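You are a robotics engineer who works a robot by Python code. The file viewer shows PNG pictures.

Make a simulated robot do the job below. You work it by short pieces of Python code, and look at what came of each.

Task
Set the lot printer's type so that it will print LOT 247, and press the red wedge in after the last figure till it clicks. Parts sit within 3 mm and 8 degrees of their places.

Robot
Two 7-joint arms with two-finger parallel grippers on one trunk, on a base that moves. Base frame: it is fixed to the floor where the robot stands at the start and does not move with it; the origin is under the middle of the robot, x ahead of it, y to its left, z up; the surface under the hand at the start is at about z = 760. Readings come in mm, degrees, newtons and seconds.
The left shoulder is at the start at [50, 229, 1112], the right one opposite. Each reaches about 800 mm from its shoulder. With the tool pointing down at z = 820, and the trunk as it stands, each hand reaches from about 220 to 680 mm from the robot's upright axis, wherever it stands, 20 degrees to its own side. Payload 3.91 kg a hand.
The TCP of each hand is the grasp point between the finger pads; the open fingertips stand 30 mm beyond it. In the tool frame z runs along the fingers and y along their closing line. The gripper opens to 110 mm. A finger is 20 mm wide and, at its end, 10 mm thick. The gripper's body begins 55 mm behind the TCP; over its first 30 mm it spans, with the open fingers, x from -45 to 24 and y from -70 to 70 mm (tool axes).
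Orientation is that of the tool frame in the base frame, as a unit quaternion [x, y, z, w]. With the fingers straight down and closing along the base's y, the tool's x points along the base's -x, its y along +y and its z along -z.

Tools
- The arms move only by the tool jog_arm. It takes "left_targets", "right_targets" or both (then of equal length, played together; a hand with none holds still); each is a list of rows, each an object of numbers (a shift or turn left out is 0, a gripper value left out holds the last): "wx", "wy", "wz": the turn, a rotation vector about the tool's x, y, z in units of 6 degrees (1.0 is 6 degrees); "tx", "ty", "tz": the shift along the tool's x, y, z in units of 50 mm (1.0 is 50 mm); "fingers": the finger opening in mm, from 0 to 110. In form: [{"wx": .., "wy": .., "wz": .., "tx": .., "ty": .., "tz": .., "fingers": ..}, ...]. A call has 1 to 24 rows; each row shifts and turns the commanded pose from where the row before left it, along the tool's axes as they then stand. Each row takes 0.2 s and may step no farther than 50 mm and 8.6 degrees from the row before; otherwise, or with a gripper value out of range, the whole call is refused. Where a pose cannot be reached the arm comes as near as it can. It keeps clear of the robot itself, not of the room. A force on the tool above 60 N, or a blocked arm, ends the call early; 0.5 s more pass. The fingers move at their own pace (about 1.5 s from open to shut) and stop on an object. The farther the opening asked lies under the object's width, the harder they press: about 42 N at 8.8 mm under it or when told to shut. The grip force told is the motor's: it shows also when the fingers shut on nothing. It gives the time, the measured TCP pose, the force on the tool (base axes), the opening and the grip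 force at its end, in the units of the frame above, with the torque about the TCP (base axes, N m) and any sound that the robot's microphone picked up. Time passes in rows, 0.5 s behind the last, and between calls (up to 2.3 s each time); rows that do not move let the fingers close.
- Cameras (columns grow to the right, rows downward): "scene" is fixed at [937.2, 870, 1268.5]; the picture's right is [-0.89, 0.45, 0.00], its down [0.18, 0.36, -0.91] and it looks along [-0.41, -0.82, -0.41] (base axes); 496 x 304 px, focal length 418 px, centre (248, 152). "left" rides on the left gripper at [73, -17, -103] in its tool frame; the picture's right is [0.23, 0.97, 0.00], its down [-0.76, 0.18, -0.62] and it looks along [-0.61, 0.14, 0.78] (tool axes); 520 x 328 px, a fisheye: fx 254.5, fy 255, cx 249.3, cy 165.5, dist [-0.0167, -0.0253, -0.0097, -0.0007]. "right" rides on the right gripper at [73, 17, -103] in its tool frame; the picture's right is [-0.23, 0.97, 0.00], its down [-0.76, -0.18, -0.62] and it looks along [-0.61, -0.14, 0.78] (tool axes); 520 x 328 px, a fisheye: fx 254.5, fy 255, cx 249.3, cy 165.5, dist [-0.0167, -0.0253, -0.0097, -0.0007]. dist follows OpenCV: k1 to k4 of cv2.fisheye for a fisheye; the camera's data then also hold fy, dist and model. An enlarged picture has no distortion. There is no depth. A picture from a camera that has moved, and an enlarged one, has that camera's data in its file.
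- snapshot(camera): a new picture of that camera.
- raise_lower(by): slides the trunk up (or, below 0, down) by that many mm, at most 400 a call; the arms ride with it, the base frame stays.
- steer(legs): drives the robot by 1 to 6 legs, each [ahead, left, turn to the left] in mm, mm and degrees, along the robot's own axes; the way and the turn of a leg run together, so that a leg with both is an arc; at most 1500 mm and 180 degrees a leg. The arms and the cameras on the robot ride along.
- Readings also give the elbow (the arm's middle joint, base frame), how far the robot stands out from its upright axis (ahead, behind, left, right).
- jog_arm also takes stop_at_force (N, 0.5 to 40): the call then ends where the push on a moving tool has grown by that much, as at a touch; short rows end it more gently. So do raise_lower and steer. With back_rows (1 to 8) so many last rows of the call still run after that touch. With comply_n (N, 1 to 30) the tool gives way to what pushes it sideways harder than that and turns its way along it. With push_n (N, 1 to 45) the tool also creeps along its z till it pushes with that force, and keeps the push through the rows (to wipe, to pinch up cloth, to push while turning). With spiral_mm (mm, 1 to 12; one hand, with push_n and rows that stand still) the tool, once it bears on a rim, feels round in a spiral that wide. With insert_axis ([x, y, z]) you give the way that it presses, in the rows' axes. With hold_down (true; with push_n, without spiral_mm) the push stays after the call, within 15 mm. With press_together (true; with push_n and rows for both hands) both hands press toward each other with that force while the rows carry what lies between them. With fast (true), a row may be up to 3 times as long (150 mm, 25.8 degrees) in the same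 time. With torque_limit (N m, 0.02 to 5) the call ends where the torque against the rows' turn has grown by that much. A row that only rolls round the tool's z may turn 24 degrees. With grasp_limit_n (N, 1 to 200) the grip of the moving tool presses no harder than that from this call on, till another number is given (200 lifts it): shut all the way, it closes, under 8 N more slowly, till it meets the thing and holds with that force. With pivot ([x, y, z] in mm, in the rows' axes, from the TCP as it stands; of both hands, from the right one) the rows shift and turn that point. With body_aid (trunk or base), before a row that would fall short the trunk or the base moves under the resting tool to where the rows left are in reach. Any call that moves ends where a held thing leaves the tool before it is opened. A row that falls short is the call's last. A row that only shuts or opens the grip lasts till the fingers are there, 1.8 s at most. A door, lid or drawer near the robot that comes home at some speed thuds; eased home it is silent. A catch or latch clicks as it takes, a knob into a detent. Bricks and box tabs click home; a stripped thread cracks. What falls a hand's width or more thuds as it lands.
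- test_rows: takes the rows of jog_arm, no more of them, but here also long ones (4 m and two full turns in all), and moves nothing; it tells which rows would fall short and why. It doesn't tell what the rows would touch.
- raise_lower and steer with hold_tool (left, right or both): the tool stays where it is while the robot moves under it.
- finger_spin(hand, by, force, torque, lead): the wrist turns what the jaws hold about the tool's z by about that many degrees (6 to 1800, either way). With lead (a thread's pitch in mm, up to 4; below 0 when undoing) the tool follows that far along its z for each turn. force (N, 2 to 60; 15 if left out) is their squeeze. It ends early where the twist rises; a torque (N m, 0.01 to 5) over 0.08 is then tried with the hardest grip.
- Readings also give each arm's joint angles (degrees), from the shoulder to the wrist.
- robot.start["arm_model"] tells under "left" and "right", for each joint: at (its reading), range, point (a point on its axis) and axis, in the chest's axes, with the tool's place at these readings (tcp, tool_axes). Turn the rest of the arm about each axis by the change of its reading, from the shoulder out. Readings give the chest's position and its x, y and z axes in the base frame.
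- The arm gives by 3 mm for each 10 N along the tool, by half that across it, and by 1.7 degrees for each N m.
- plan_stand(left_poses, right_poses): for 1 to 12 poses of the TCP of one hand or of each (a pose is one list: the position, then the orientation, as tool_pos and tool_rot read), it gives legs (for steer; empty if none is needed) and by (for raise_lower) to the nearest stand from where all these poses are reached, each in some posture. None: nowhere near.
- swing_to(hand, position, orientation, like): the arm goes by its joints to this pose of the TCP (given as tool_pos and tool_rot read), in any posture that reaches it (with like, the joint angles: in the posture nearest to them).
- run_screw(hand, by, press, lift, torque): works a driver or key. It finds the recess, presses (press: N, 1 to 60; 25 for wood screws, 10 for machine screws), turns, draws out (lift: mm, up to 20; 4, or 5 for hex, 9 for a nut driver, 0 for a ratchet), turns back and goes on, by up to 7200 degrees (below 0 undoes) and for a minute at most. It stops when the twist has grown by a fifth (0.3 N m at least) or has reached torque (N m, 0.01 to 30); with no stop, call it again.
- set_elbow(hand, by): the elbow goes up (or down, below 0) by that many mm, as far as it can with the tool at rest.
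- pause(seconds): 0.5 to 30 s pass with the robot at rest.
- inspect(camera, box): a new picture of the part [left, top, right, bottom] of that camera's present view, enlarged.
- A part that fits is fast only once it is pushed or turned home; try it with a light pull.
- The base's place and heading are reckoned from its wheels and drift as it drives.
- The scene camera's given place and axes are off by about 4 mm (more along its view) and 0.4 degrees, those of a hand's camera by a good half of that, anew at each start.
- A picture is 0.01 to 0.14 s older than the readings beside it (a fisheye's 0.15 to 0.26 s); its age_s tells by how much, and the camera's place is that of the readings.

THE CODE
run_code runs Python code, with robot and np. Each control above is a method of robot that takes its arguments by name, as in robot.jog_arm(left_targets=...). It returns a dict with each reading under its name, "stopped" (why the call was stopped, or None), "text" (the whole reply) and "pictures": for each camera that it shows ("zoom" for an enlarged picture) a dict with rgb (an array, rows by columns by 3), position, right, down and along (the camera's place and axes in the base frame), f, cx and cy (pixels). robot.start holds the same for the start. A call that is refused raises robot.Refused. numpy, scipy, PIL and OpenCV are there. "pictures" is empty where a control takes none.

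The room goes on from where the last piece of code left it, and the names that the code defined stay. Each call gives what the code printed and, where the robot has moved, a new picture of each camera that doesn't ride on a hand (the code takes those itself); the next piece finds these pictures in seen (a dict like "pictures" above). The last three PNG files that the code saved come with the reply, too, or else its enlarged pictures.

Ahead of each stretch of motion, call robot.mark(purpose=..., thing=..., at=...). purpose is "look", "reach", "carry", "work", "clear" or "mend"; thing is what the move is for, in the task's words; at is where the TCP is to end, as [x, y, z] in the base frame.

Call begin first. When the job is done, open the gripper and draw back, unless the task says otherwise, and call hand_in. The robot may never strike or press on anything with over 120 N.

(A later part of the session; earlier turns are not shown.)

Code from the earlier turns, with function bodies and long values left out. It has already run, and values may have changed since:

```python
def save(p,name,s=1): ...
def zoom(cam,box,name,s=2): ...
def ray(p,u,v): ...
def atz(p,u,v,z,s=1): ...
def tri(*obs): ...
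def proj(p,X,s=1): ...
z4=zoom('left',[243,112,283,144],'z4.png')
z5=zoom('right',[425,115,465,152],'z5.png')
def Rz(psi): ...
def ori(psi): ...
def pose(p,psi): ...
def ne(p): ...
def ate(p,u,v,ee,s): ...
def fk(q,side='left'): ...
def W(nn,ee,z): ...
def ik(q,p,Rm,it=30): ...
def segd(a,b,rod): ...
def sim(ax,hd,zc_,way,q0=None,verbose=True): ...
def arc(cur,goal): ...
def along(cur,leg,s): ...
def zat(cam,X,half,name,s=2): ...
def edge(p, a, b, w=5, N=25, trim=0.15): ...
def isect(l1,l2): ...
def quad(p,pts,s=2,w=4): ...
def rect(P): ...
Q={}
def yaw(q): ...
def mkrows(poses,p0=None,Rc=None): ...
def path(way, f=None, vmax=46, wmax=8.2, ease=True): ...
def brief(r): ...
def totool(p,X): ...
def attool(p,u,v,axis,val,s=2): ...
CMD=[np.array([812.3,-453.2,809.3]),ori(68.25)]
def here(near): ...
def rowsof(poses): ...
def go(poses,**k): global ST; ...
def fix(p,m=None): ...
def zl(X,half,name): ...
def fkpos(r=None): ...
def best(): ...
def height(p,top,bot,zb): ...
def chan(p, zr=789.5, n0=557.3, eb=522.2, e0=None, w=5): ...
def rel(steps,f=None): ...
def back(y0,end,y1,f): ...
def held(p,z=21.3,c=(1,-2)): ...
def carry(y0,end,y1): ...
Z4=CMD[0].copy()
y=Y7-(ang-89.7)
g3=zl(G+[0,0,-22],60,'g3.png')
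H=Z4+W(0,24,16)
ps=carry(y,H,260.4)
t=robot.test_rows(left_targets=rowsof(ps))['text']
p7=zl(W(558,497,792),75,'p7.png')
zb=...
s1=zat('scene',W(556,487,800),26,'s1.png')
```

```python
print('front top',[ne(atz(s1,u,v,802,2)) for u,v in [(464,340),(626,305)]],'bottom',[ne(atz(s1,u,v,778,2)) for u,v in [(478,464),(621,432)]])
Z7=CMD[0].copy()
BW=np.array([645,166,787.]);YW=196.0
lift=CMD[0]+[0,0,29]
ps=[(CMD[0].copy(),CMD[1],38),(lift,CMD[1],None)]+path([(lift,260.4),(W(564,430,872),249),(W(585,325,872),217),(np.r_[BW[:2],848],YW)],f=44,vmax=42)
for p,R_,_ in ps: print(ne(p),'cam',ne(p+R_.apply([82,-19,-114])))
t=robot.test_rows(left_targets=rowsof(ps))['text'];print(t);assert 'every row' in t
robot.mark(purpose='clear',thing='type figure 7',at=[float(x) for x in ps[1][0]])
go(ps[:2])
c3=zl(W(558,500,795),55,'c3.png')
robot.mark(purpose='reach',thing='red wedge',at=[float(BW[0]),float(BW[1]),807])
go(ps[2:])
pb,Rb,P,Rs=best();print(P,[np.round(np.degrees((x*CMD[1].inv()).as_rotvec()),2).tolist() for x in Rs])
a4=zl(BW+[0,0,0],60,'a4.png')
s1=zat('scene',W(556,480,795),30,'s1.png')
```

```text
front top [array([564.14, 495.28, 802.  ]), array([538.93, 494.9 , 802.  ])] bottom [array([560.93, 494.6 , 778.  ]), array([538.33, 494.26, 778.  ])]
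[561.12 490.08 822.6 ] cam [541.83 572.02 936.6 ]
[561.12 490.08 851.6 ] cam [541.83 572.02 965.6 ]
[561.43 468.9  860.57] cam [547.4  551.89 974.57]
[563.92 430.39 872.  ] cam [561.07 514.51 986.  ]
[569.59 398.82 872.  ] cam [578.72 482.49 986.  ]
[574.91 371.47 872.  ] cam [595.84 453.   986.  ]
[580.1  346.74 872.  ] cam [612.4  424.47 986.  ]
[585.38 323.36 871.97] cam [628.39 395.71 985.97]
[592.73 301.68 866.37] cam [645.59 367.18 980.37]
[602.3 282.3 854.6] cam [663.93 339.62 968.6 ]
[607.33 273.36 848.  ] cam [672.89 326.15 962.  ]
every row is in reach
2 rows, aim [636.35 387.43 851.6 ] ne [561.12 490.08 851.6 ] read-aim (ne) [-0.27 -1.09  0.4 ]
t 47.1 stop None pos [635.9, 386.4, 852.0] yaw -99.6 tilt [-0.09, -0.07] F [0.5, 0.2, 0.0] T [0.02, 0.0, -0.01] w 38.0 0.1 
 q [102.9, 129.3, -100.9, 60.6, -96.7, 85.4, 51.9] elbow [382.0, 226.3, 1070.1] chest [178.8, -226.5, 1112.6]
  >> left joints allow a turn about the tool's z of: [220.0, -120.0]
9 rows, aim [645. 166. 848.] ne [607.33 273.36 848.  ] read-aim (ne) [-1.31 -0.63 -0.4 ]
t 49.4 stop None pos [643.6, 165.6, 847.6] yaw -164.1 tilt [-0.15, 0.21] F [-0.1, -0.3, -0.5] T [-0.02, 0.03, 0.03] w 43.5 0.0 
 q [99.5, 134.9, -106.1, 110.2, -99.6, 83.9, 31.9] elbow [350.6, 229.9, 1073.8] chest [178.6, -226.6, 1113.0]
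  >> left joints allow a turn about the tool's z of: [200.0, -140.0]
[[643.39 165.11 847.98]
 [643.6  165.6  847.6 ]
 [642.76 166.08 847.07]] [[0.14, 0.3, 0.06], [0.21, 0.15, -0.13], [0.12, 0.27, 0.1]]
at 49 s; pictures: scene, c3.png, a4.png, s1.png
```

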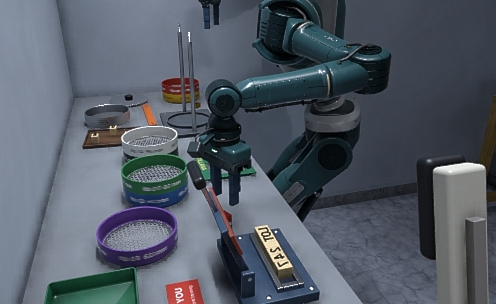

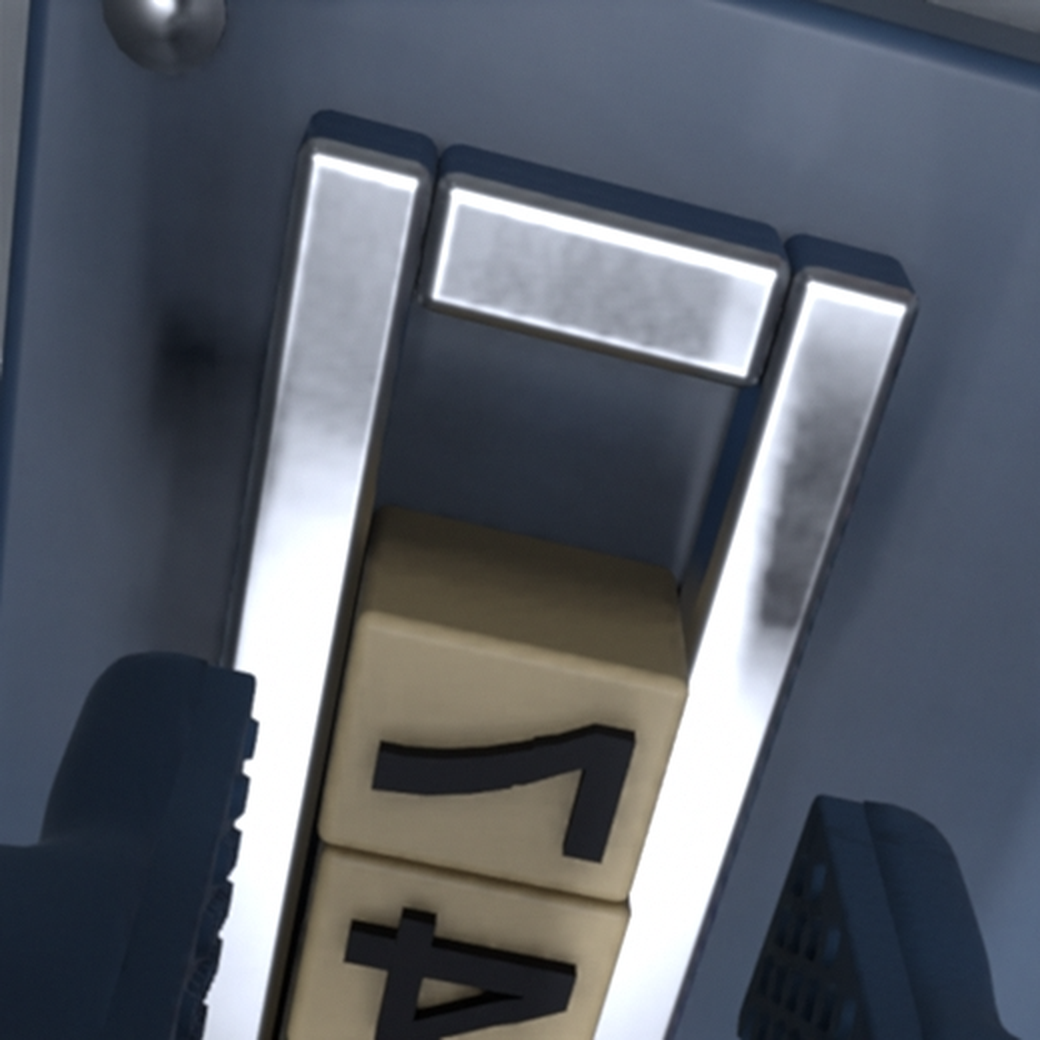

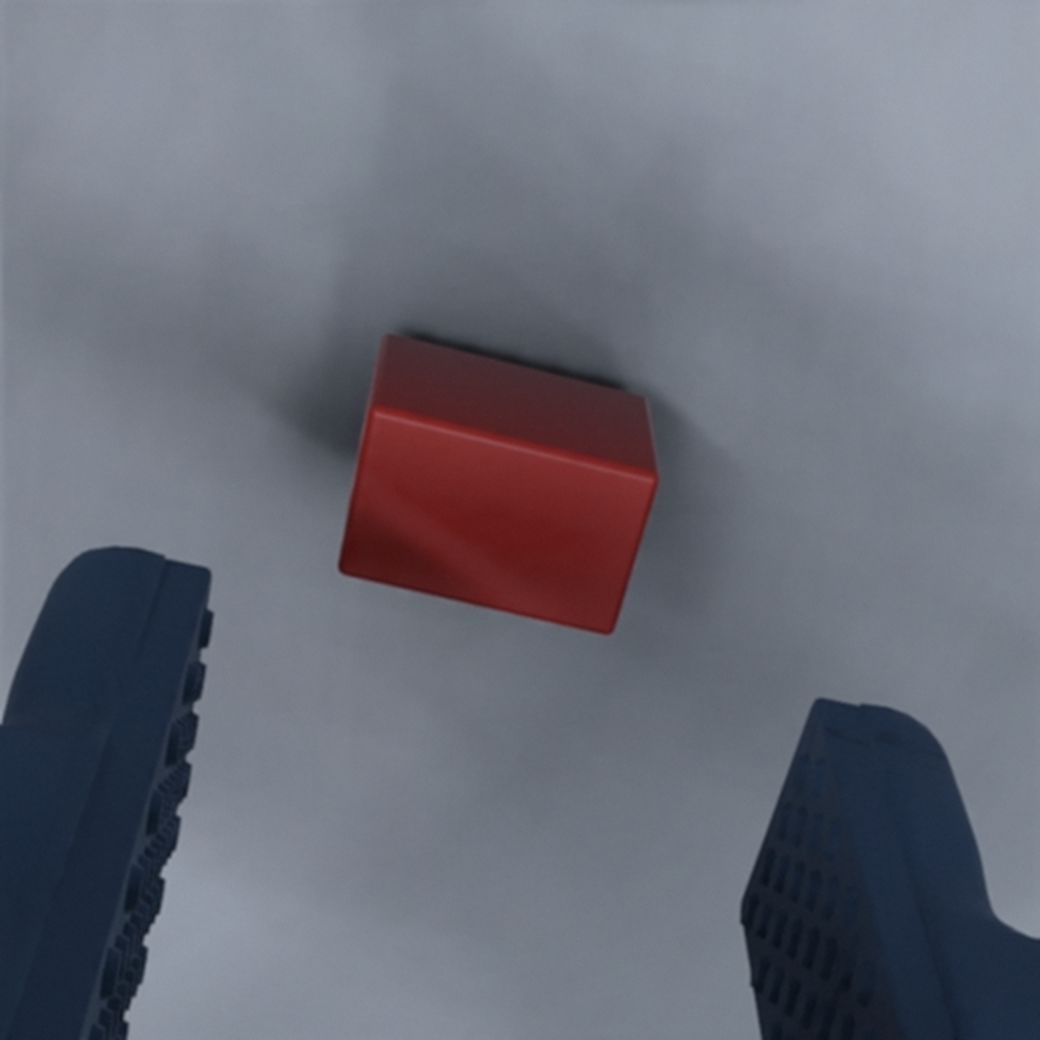

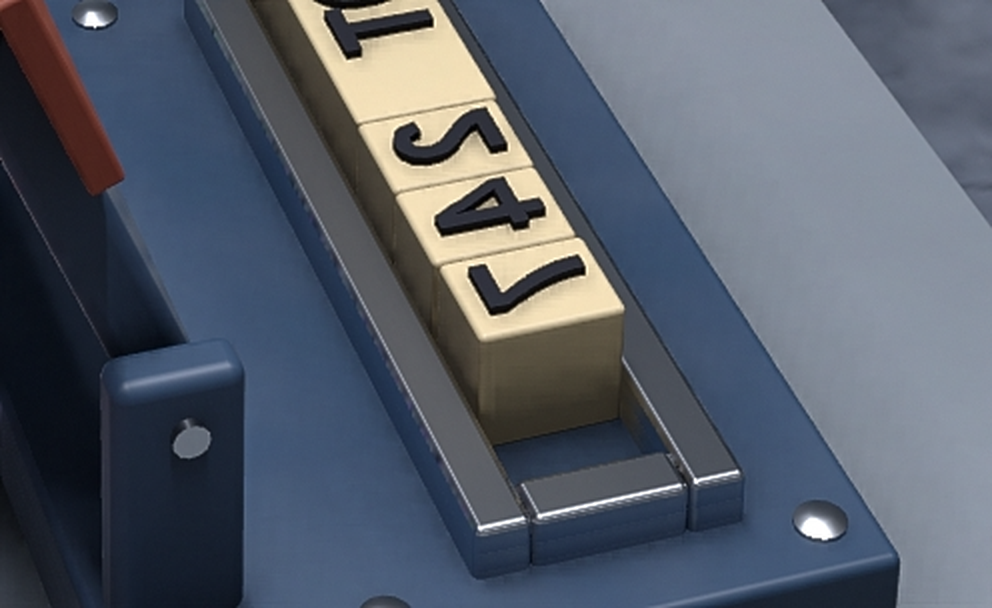

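```python
man=[(372,407),(659,476),(612,635),(338,572)]
Q['a4','w']=quad(a4,man,w=3)
for z in (58,60,62,64,66):
    X=np.array([attool(a4,*c,2,z,1) for c in Q['a4','w']]);Xm=np.array([attool(a4,*c,2,z,2) for c in man]);print(z,rect(X),'|',rect(Xm))
for z in (78,81,84,87): print('lower edge',z,attool(a4,384,334,2,z),attool(a4,647,396,2,z))
print('wedge height from right cam',[ (height(z5,(566,521),(443,466),760)) ], 'tri chamfer',tri((z4,407,446,2),(z5,292,526,2)),tri((z4,622,438,2),(z5,478,470,2)))
chan(c3,zr=787.5,n0=558.9,eb=521.3)
print('7 front',[ne(atz(c3,u,v,777.5,2)) for u,v in [(378,505),(675,566)]],[ne(atz(c3,u,v,801.3,2)) for u,v in [(358,607),(689,682),(630,903),(318,838)]])
s4=zat('scene',W(640,330,890),45,'s4.png')
```

```text
58 c [ 6.51 -3.52 58.  ]  a 25.0@90.7  b 14.8@-179.3 | c [ 6.65 -3.38 58.  ]  a 24.7@90.6  b 14.9@-179.3
60 c [ 5.68 -3.35 60.  ]  a 25.3@90.7  b 15.0@-179.3 | c [ 5.83 -3.21 60.  ]  a 25.0@90.6  b 15.1@-179.3
62 c [ 4.86 -3.18 62.  ]  a 25.6@90.7  b 15.2@-179.3 | c [ 5.01 -3.04 62.  ]  a 25.3@90.6  b 15.3@-179.3
64 c [ 4.03 -3.02 64.  ]  a 25.9@90.7  b 15.3@-179.3 | c [ 4.18 -2.87 64.  ]  a 25.6@90.6  b 15.5@-179.3
66 c [ 3.21 -2.85 66.  ]  a 26.2@90.7  b 15.5@-179.3 | c [ 3.36 -2.71 66.  ]  a 26.0@90.6  b 15.7@-179.3
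lower edge 78 [ 13.74 -15.61  78.  ] [13.75  9.13 78.  ]
lower edge 81 [ 12.76 -15.58  81.  ] [12.77  9.56 81.  ]
lower edge 84 [ 11.78 -15.56  84.  ] [11.78  9.99 84.  ]
lower edge 87 [ 10.79 -15.54  87.  ] [10.8  10.43 87.  ]
wedge height from right cam [np.float64(23.468528605014626)] tri chamfer (array([640.67, 150.66, 764.78]), [0.9, 0.9]) (array([632.06, 173.84, 769.2 ]), [0.5, 0.5])
bar centre [558.64 521.51 787.5 ] size 24.99 x 8.11 ang -0.10
rails [[535.85 543.59 573.66 581.48]
 [535.89 543.56 573.7  581.46]] centre [558.65 558.65] spacing [37.85 37.86]
7 front [array([545.33, 497.29, 777.5 ]), array([571.46, 498.  , 777.5 ])] [array([545.1 , 498.04, 801.3 ]), array([571.34, 498.02, 801.3 ]), array([571.95, 477.84, 801.3 ]), array([545.43, 477.82, 801.3 ])]
at 49 s; pictures: s4.png
```

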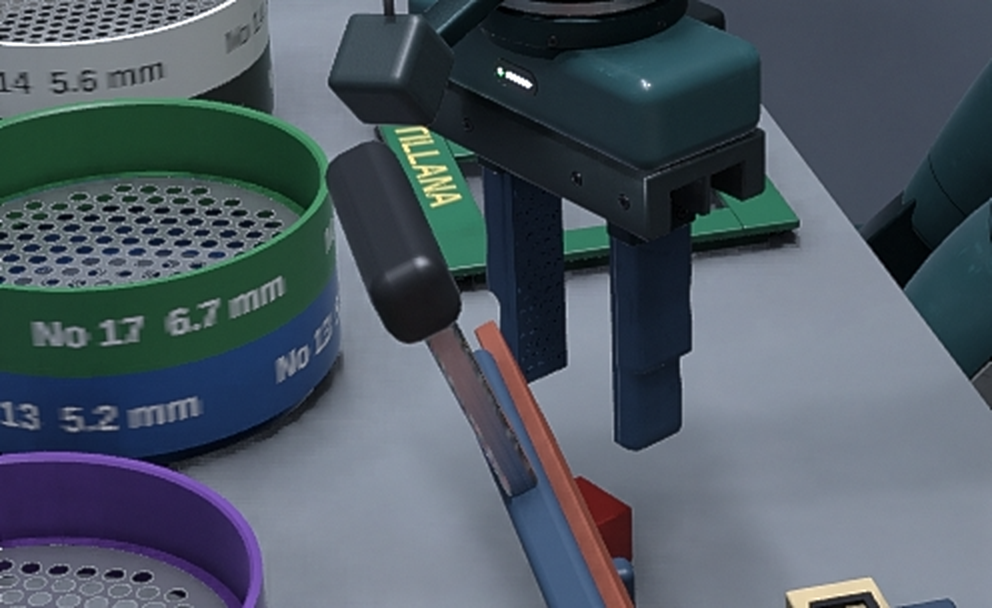

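```python
G=CMD[0]+CMD[1].apply([3.6,-0.8,42.8]);y=195.1
go(path([here(196),(G,y)],f=44,vmax=23)+[(G,ori(y),44),(G,ori(y),15)])
g4=zl(G+[0,0,-22],60,'g4.png');print(best()[2])
s4=zat('scene',W(640,330,860),45,'s4.png')
```

```text
4 rows, aim [648.24 167.76 805.2 ] ne [610.22 275.64 805.2 ] read-aim (ne) [-2.39 -0.48  0.9 ]
t 50.9 stop None pos [645.8, 167.7, 806.1] yaw -164.7 tilt [-0.24, 0.08] F [-0.9, 0.1, -0.5] T [0.02, 0.02, -0.01] w 24.7 41.4 
 q [101.8, 133.3, -114.3, 106.6, -102.5, 77.8, 30.7] elbow [361.5, 227.5, 1063.4] chest [178.7, -226.6, 1112.5]
  >> left joints allow a turn about the tool's z of: [200.0, -150.0]
[[647.68 167.74 805.34]
 [645.8  167.7  806.1 ]
 [647.01 168.18 804.69]]
at 51 s; pictures: scene, g4.png, s4.png
```

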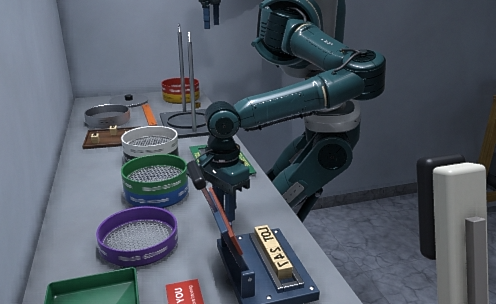

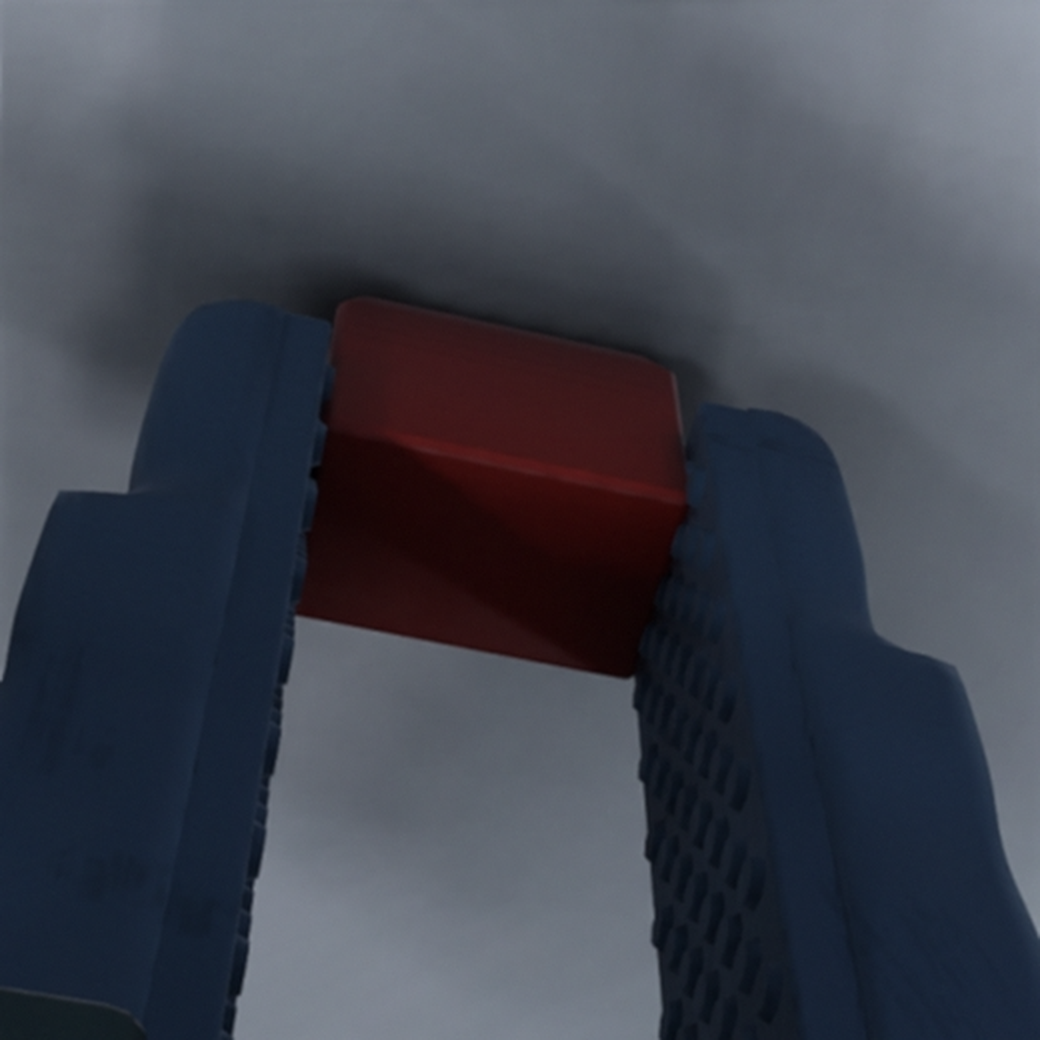

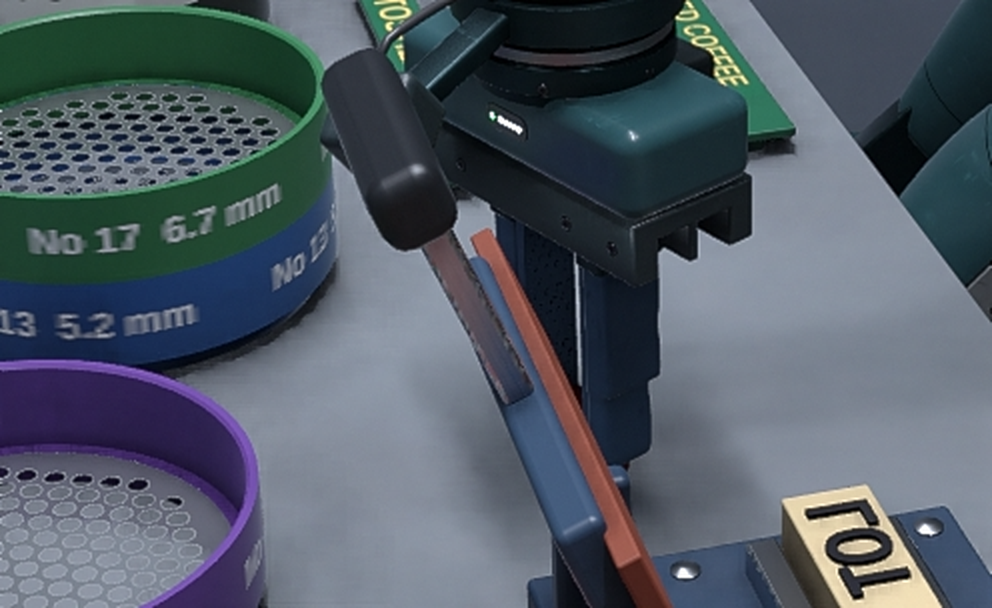

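```python
man=[(326,428),(689,500),(631,679),(296,613)]
for z in (19,21,23): print(z,rect([attool(g4,*c,2,z,2) for c in man]))
cx=np.mean([attool(g4,*c,2,21,2) for c in man],0)[0]
H=W(561.1,507.4-cx+2,841)
lift=CMD[0]+[0,0,34]
ps=[(lift,CMD[1],None)]+path([(lift,195.1),(W(588,320,878),217),(W(566,425,884),248),(W(561.5,490,874),258),(H+W(0,0.5,20),260.4)],vmax=42)+[(H+W(0,0.3,8),ori(260.4),None),(H,ori(260.4),None)]
for p,R_,_ in ps: print(ne(p),'cam',ne(p+R_.apply([82,-19,-114])))
t=robot.test_rows(left_targets=rowsof(ps))['text'];print(t);assert 'every row' in t and abs(cx)<3
robot.mark(purpose='carry',thing='red wedge',at=[float(x) for x in H])
go(ps)
p9=zl(W(558,508,795),62,'p9.png')
s1=zat('scene',W(554,503,805),24,'s1.png')
print(best()[2])
```

```text
19 c [ 0.87 -2.14 19.  ]  a 24.6@89.7  b 14.8@179.1
21 c [-0.32 -1.89 21.  ]  a 25.0@89.7  b 15.1@179.1
23 c [-1.5  -1.65 23.  ]  a 25.4@89.7  b 15.3@179.1
[610.22 275.64 839.2 ] cam [676.6 327.4 953.2]
[605.28 282.4  849.56] cam [667.6  338.98 963.56]
[596.59 297.16 866.39] cam [650.66 361.66 980.39]
[589.43 314.92 876.87] cam [634.25 386.16 990.87]
[584.17 335.37 879.91] cam [618.92 412.03 993.91]
[578.92 358.37 881.91] cam [602.94 439.04 995.91]
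[573.43 384.79 883.29] cam [586.29 467.97 997.29]
[567.5  416.4  883.97] cam [568.96 500.56 997.97]
[563.   455.13 881.39] cam [554.17 538.84 995.39]
[561.34 493.94 872.49] cam [544.77 576.47 986.49]
[561.09 510.21 861.  ] cam [541.8  592.14 975.  ]
[561.09 510.01 849.  ] cam [541.8  591.94 963.  ]
[561.09 509.71 841.  ] cam [541.8  591.64 955.  ]
every row is in reach
13 rows, aim [639.66 406.78 841.  ] ne [561.09 509.71 841.  ] read-aim (ne) [-2.54  0.8  -1.2 ]
t 54.0 stop None pos [637.3, 408.0, 839.8] yaw -99.4 tilt [0.07, -0.09] F [1.1, -0.1, -0.7] T [0.03, -0.01, -0.01] w 24.7 40.5 
 q [104.9, 125.8, -103.7, 50.9, -95.7, 83.4, 46.1] elbow [402.1, 222.4, 1064.1] chest [178.8, -225.8, 1114.2]
  >> left joints allow a turn about the tool's z of: [210.0, -130.0]
[[638.54 408.1  839.66]
 [637.3  408.   839.8 ]
 [638.08 409.58 840.51]]
at 54 s; pictures: scene, p9.png, s1.png
```

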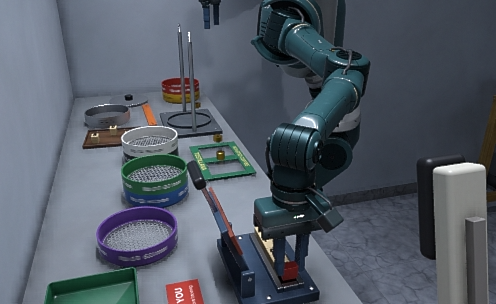

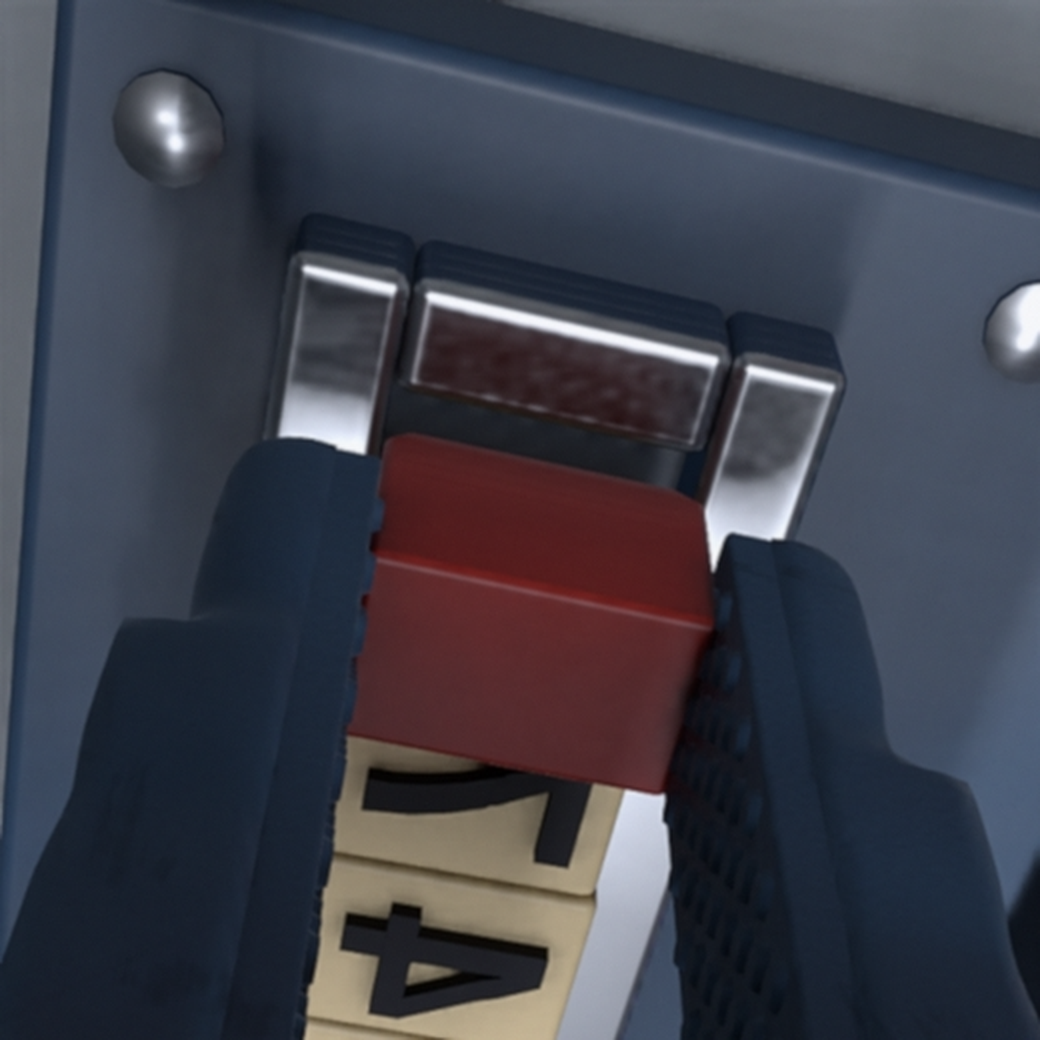

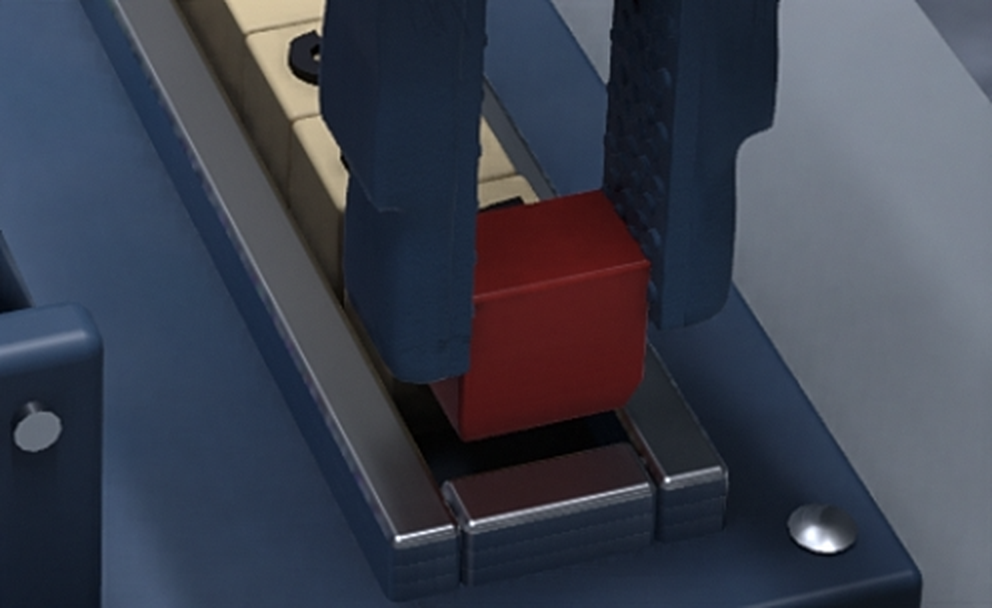

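```python
for zr in (788,789,790):
    B=np.array([ne(atz(p9,u,v,zr,2)) for u,v in [(428,290),(718,356),(692,442),(410,382)]]);print(zr,'bar',B.mean(0),B[1,0]-B[0,0],B[0,1]-B[3,1])
    B=np.array([ne(atz(p9,u,v,zr,2)) for u,v in [(303,263),(398,283),(746,363),(835,383),(278,435),(366,452),(711,525),(786,538)]]);print('rails',B[:,0],B[:4,0].mean(),B[4:,0].mean(),(B[2,0]+B[3,0]-B[0,0]-B[1,0])/2,B[:4,1])
for zt in (21,23,25):
    B=np.array([ne(atz(p9,u,v,841-zt,2)) for u,v in [(374,556),(714,626),(663,794),(347,733)]]);print(zt,'wedge top',B.mean(0),B[1,0]-B[0,0],B[:,1])
print('7/4 joint',[ne(atz(p9,u,v,802.5,2)) for u,v in [(336,855),(594,895)]])
for z in (813,815,817): print('scene',[ne(atz(s1,u,v,z,2)) for u,v in [(474,300),(650,262),(603,189)]])
print('h',height(s1,(650,262),(643,383),797))
```

```text
788 bar [559.44 520.6  788.  ] 24.49413862303504 8.00475643115226
rails [536.97 544.72 574.12 581.89 537.15 544.72 575.43 582.23] 559.4244422626059 559.8848023507501 37.1602993650709 [524.32 524.49 524.58 524.64]
789 bar [559.34 521.   789.  ] 24.33712491391293 7.953443889926916
rails [537.02 544.71 573.93 581.64 537.2  544.72 575.23 581.99] 559.324513044463 559.781922106401 36.9220923178591 [524.7  524.86 524.95 525.01]
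790 bar [559.24 521.4  790.  ] 24.180111204790933 7.902131348701687
rails [537.06 544.7  573.74 581.4  537.24 544.71 575.03 581.74] 559.2245838263199 559.6790418620519 36.683885270647124 [525.07 525.24 525.32 525.38]
21 wedge top [559.16 509.41 820.  ] 24.963638165641328 [516.86 517.02 501.96 501.81]
23 wedge top [559.41 508.23 818.  ] 25.366277490893594 [515.79 515.96 500.66 500.51]
25 wedge top [559.65 507.05 816.  ] 25.76891681614586 [514.73 514.9  499.35 499.2 ]
7/4 joint [array([548.72, 477.32, 802.5 ]), array([572.48, 478.3 , 802.5 ])]
scene [array([560.27, 510.28, 813.  ]), array([535.49, 509.95, 813.  ]), array([535.67, 494.44, 813.  ])]
scene [array([561.21, 512.51, 815.  ]), array([536.55, 512.17, 815.  ]), array([536.72, 496.73, 815.  ])]
scene [array([562.16, 514.73, 817.  ]), array([537.6, 514.4, 817. ]), array([537.77, 499.03, 817.  ])]
h 19.817080824820096
at 54 s; pictures: none, as the robot has not moved
```

```python
robot.mark(purpose='work',thing='red wedge',at=[float(x) for x in CMD[0]+W(0.7,-2.6,-17)])
go(rel([(0.7,-2.4,-2.5),(0,-0.2,-2.5),(0,0,-2.5),(0,0,-2.5),(0,0,-2),(0,0,-2),(0,0,-1.5),(0,0,-1.5),(0,0,-1.5)]),stop_at_force=10)
print(best()[2])
p10=zl(W(558,505,792),62,'p10.png')
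s1=zat('scene',W(554,503,800),24,'s1.png')
```

```text
9 rows, aim [639.91 404.09 822.5 ] ne [561.79 507.11 822.5 ] read-aim (ne) [-1.81 -0.71  4.  ]
t 56.5 stop stopped in row 9 (left hand): the force on the tool changed by as much as was asked; the commanded pose now lies on the row's line, as far along as the tool got pos [638.0, 403.7, 826.5] yaw -99.2 tilt [-0.16, 0.01] F [-2.8, 2.1, 1.9] T [0.0, 0.11, -0.05] w 24.7 40.9 
 q [108.1, 125.9, -106.0, 50.6, -97.4, 82.7, 46.3] elbow [404.8, 225.2, 1057.4] chest [178.6, -225.7, 1114.7]
  >> left joints allow a turn about the tool's z of: [210.0, -130.0]
  >> heard: snap
  >> stopped in row 9 (left hand): the force on the tool changed by as much as was asked; the commanded pose now lies on the row's line, as far along as the tool got
[[637.81 404.75 826.6 ]
 [638.   403.7  826.5 ]
 [639.   406.29 825.95]]
at 57 s; pictures: scene, p10.png, s1.png
```

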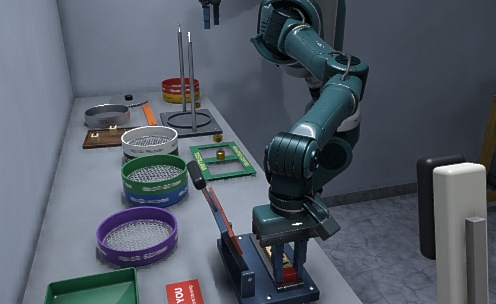

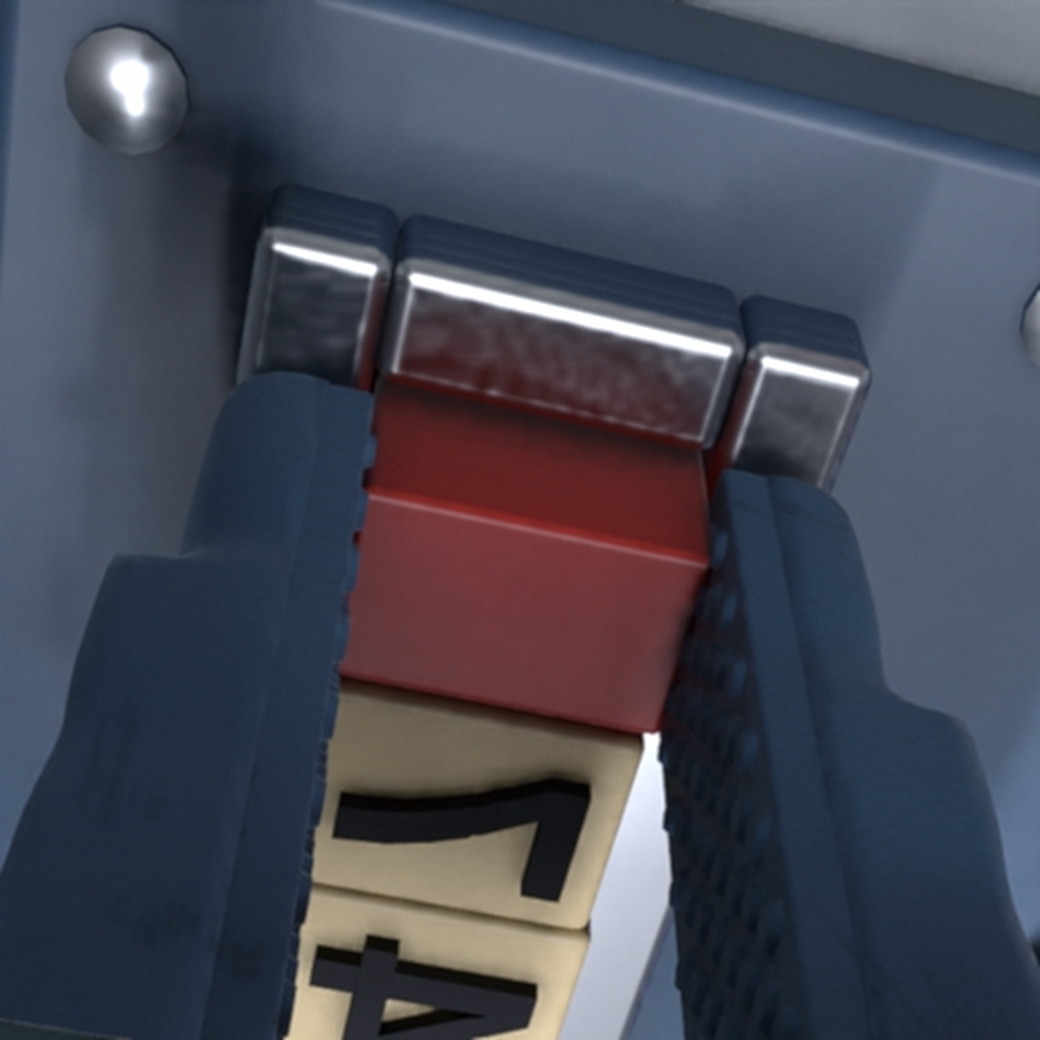

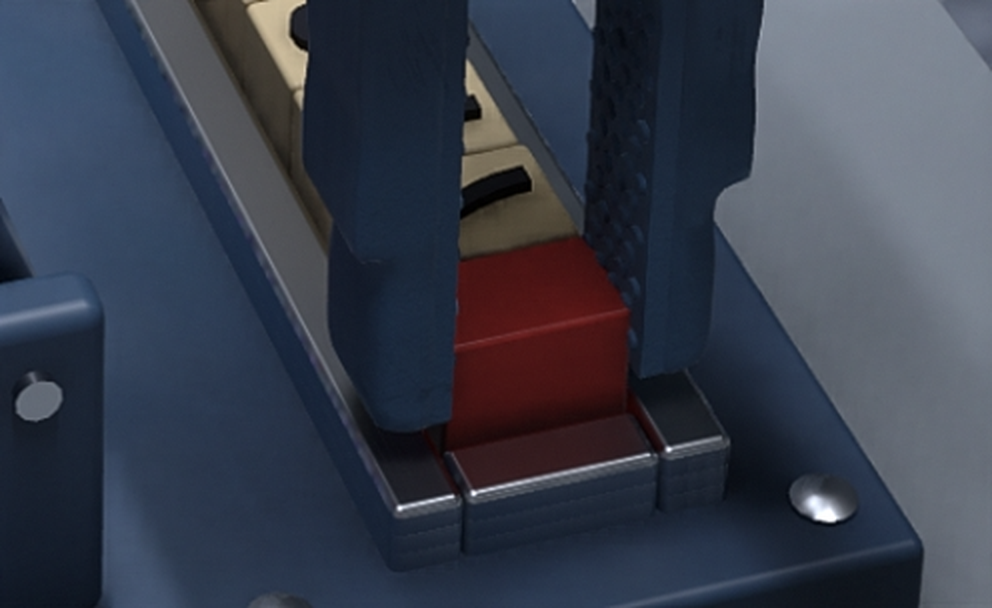

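```python
zero=dict(tx=0,ty=0,tz=0,wx=0,wy=0,wz=0)
ST=robot.jog_arm(left_targets=[zero]*5,push_n=20);brief(ST);print(best()[2])
s2=zat('scene',W(554,503,800),24,'s2.png')
```

```text
t 57.8 stop None pos [638.0, 403.6, 826.5] yaw -99.2 tilt [-0.07, 0.09] F [-1.3, 8.3, 19.7] T [-0.08, 0.2, -0.03] w 24.7 41.4 
 q [108.3, 125.7, -106.4, 50.1, -97.3, 82.4, 46.1] elbow [404.8, 222.3, 1056.5] chest [176.8, -229.3, 1114.1]
  >> left joints allow a turn about the tool's z of: [210.0, -130.0]
[[637.79 404.65 826.57]
 [638.   403.6  826.5 ]
 [637.82 403.95 825.25]]
at 58 s; pictures: scene, s2.png
```

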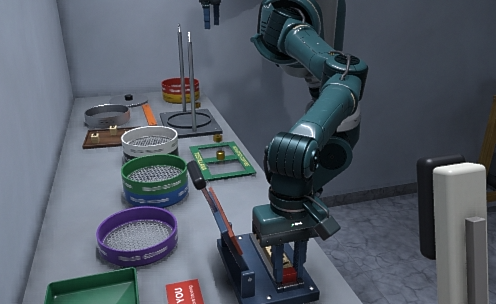

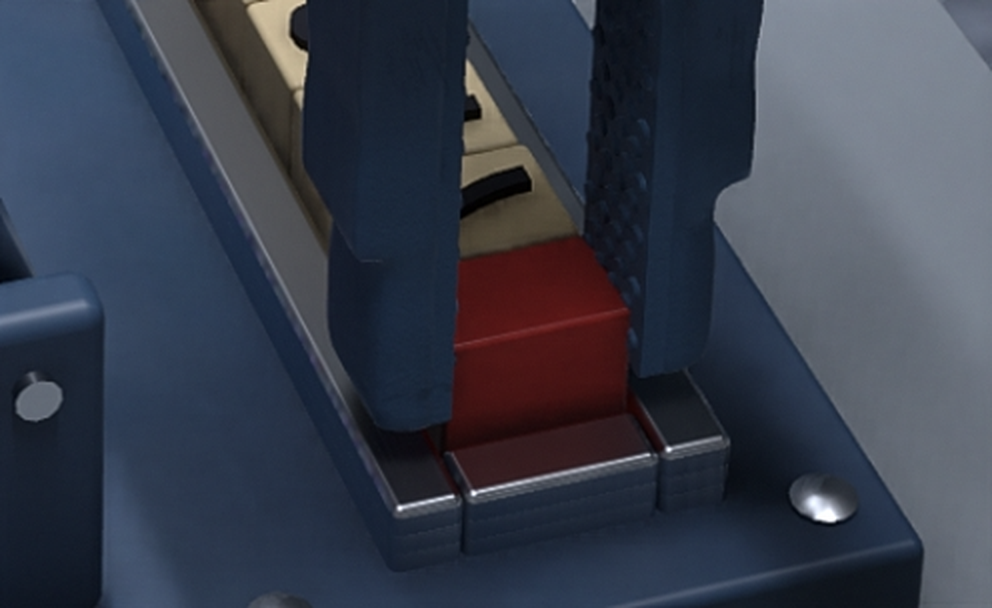

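```python
ST=robot.pause(seconds=0.5);brief(ST)
```

```text
t 58.3 stop None pos [638.0, 403.6, 826.5] yaw -99.2 tilt [-0.07, 0.09] F [-0.9, 8.7, 19.6] T [-0.12, 0.28, -0.07] w 24.7 40.9 
 q [108.3, 125.7, -106.4, 50.1, -97.3, 82.4, 46.0] elbow [404.8, 222.3, 1056.5] chest [176.8, -229.3, 1114.1]
at 58 s; pictures: scene
```

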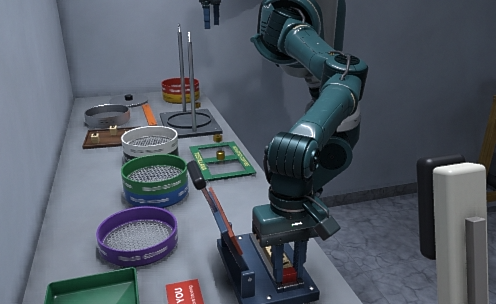

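```python
ST=robot.jog_arm(left_targets=[dict(tz=-d/50) for d in (1.5,1.5,1.5,1.2,1.0,0.8)],stop_at_force=25);brief(ST);print(best()[2])
s2=zat('scene',W(554,503,800),24,'s2.png')
```

```text
t 59.6 stop None pos [638.1, 403.6, 826.5] yaw -99.2 tilt [-0.24, 0.1] F [-2.4, 5.8, 2.5] T [-0.12, 0.03, -0.07] w 24.7 40.6 
 q [107.7, 125.9, -106.2, 50.7, -97.0, 82.4, 46.4] elbow [405.9, 221.4, 1060.8] chest [176.8, -226.1, 1114.4]
  >> left joints allow a turn about the tool's z of: [210.0, -130.0]
[[637.99 404.71 826.58]
 [638.1  403.6  826.5 ]
 [637.01 406.01 825.52]]
at 60 s; pictures: scene, s2.png
```

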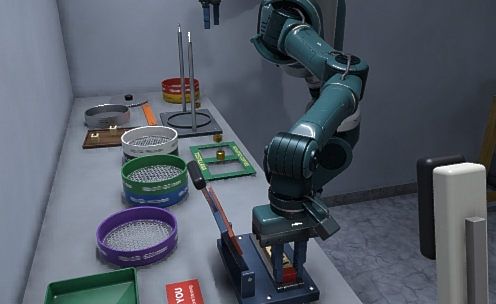

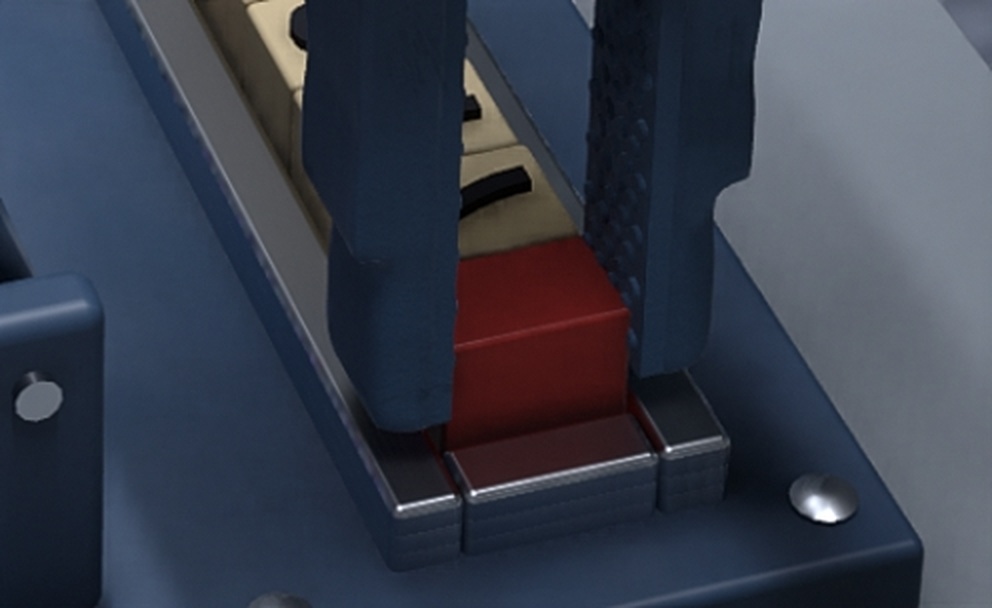

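```python
ST=robot.jog_arm(left_targets=[dict(tz=-d/50,tx=0.3/50) for d in (1.2,1.1,1.0)],stop_at_force=9);brief(ST);print(best()[2])
s2=zat('scene',W(554,503,800),24,'s2.png')
```

```text
t 60.5 stop None pos [638.1, 403.8, 826.5] yaw -99.4 tilt [-0.34, -0.13] F [-2.2, -0.3, -7.0] T [-0.03, 0.02, -0.03] w 24.7 40.9 
 q [107.4, 125.9, -106.1, 50.8, -96.8, 82.5, 46.4] elbow [405.6, 221.1, 1059.8] chest [177.3, -225.7, 1114.4]
  >> left joints allow a turn about the tool's z of: [210.0, -130.0]
[[638.86 405.32 826.08]
 [638.1  403.8  826.5 ]
 [636.96 406.09 825.84]]
at 61 s; pictures: scene, s2.png
```

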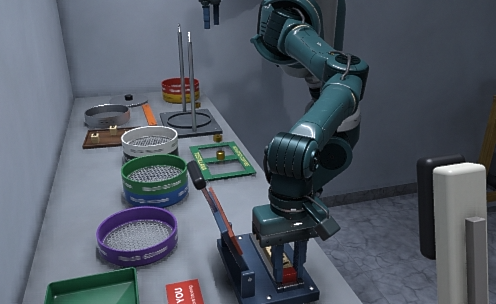

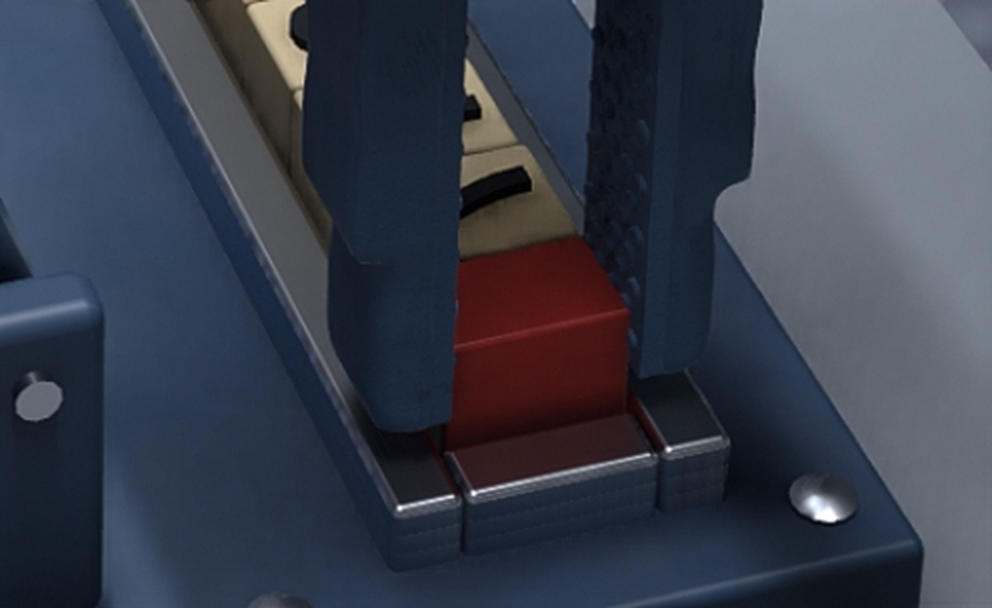

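```python
CMD[0]=np.array([638.3,405,828.5])
lift=CMD[0]+[0,0,30];E=W(505,470,965)
ps=[(CMD[0].copy(),CMD[1],42),(lift,CMD[1],None)]+path([(lift,260.4),(W(545,497,915),260.4),(E,260.4)],f=70,vmax=42)
t=robot.test_rows(left_targets=rowsof(ps))['text'];print(t);assert 'every row' in t
robot.mark(purpose='clear',thing='red wedge',at=[float(x) for x in E])
go(ps)
f1=zl(W(558,455,800),62,'f1.png')
s2=zat('scene',W(556,460,795),36,'s2.png')
s3=zat('scene',W(720,-280,830),60,'s3.png')
```

```text
every row is in reach
7 rows, aim [577.62 377.19 965.  ] ne [504.99 469.99 965.  ] read-aim (ne) [ 0.15 -0.98  1.1 ]
t 63.1 stop None pos [577.6, 376.2, 966.1] yaw -99.4 tilt [0.01, 0.16] F [0.7, -0.3, -0.3] T [-0.01, 0.0, -0.01] w 69.6 0.1 
 q [91.5, 140.2, -81.7, 75.3, -93.6, 98.6, 54.3] elbow [322.6, 226.6, 1111.5] chest [178.2, -226.7, 1115.4]
  >> left joints allow a turn about the tool's z of: [220.0, -120.0]
  >> heard: pop
at 63 s; pictures: scene, f1.png, s2.png, s3.png
```

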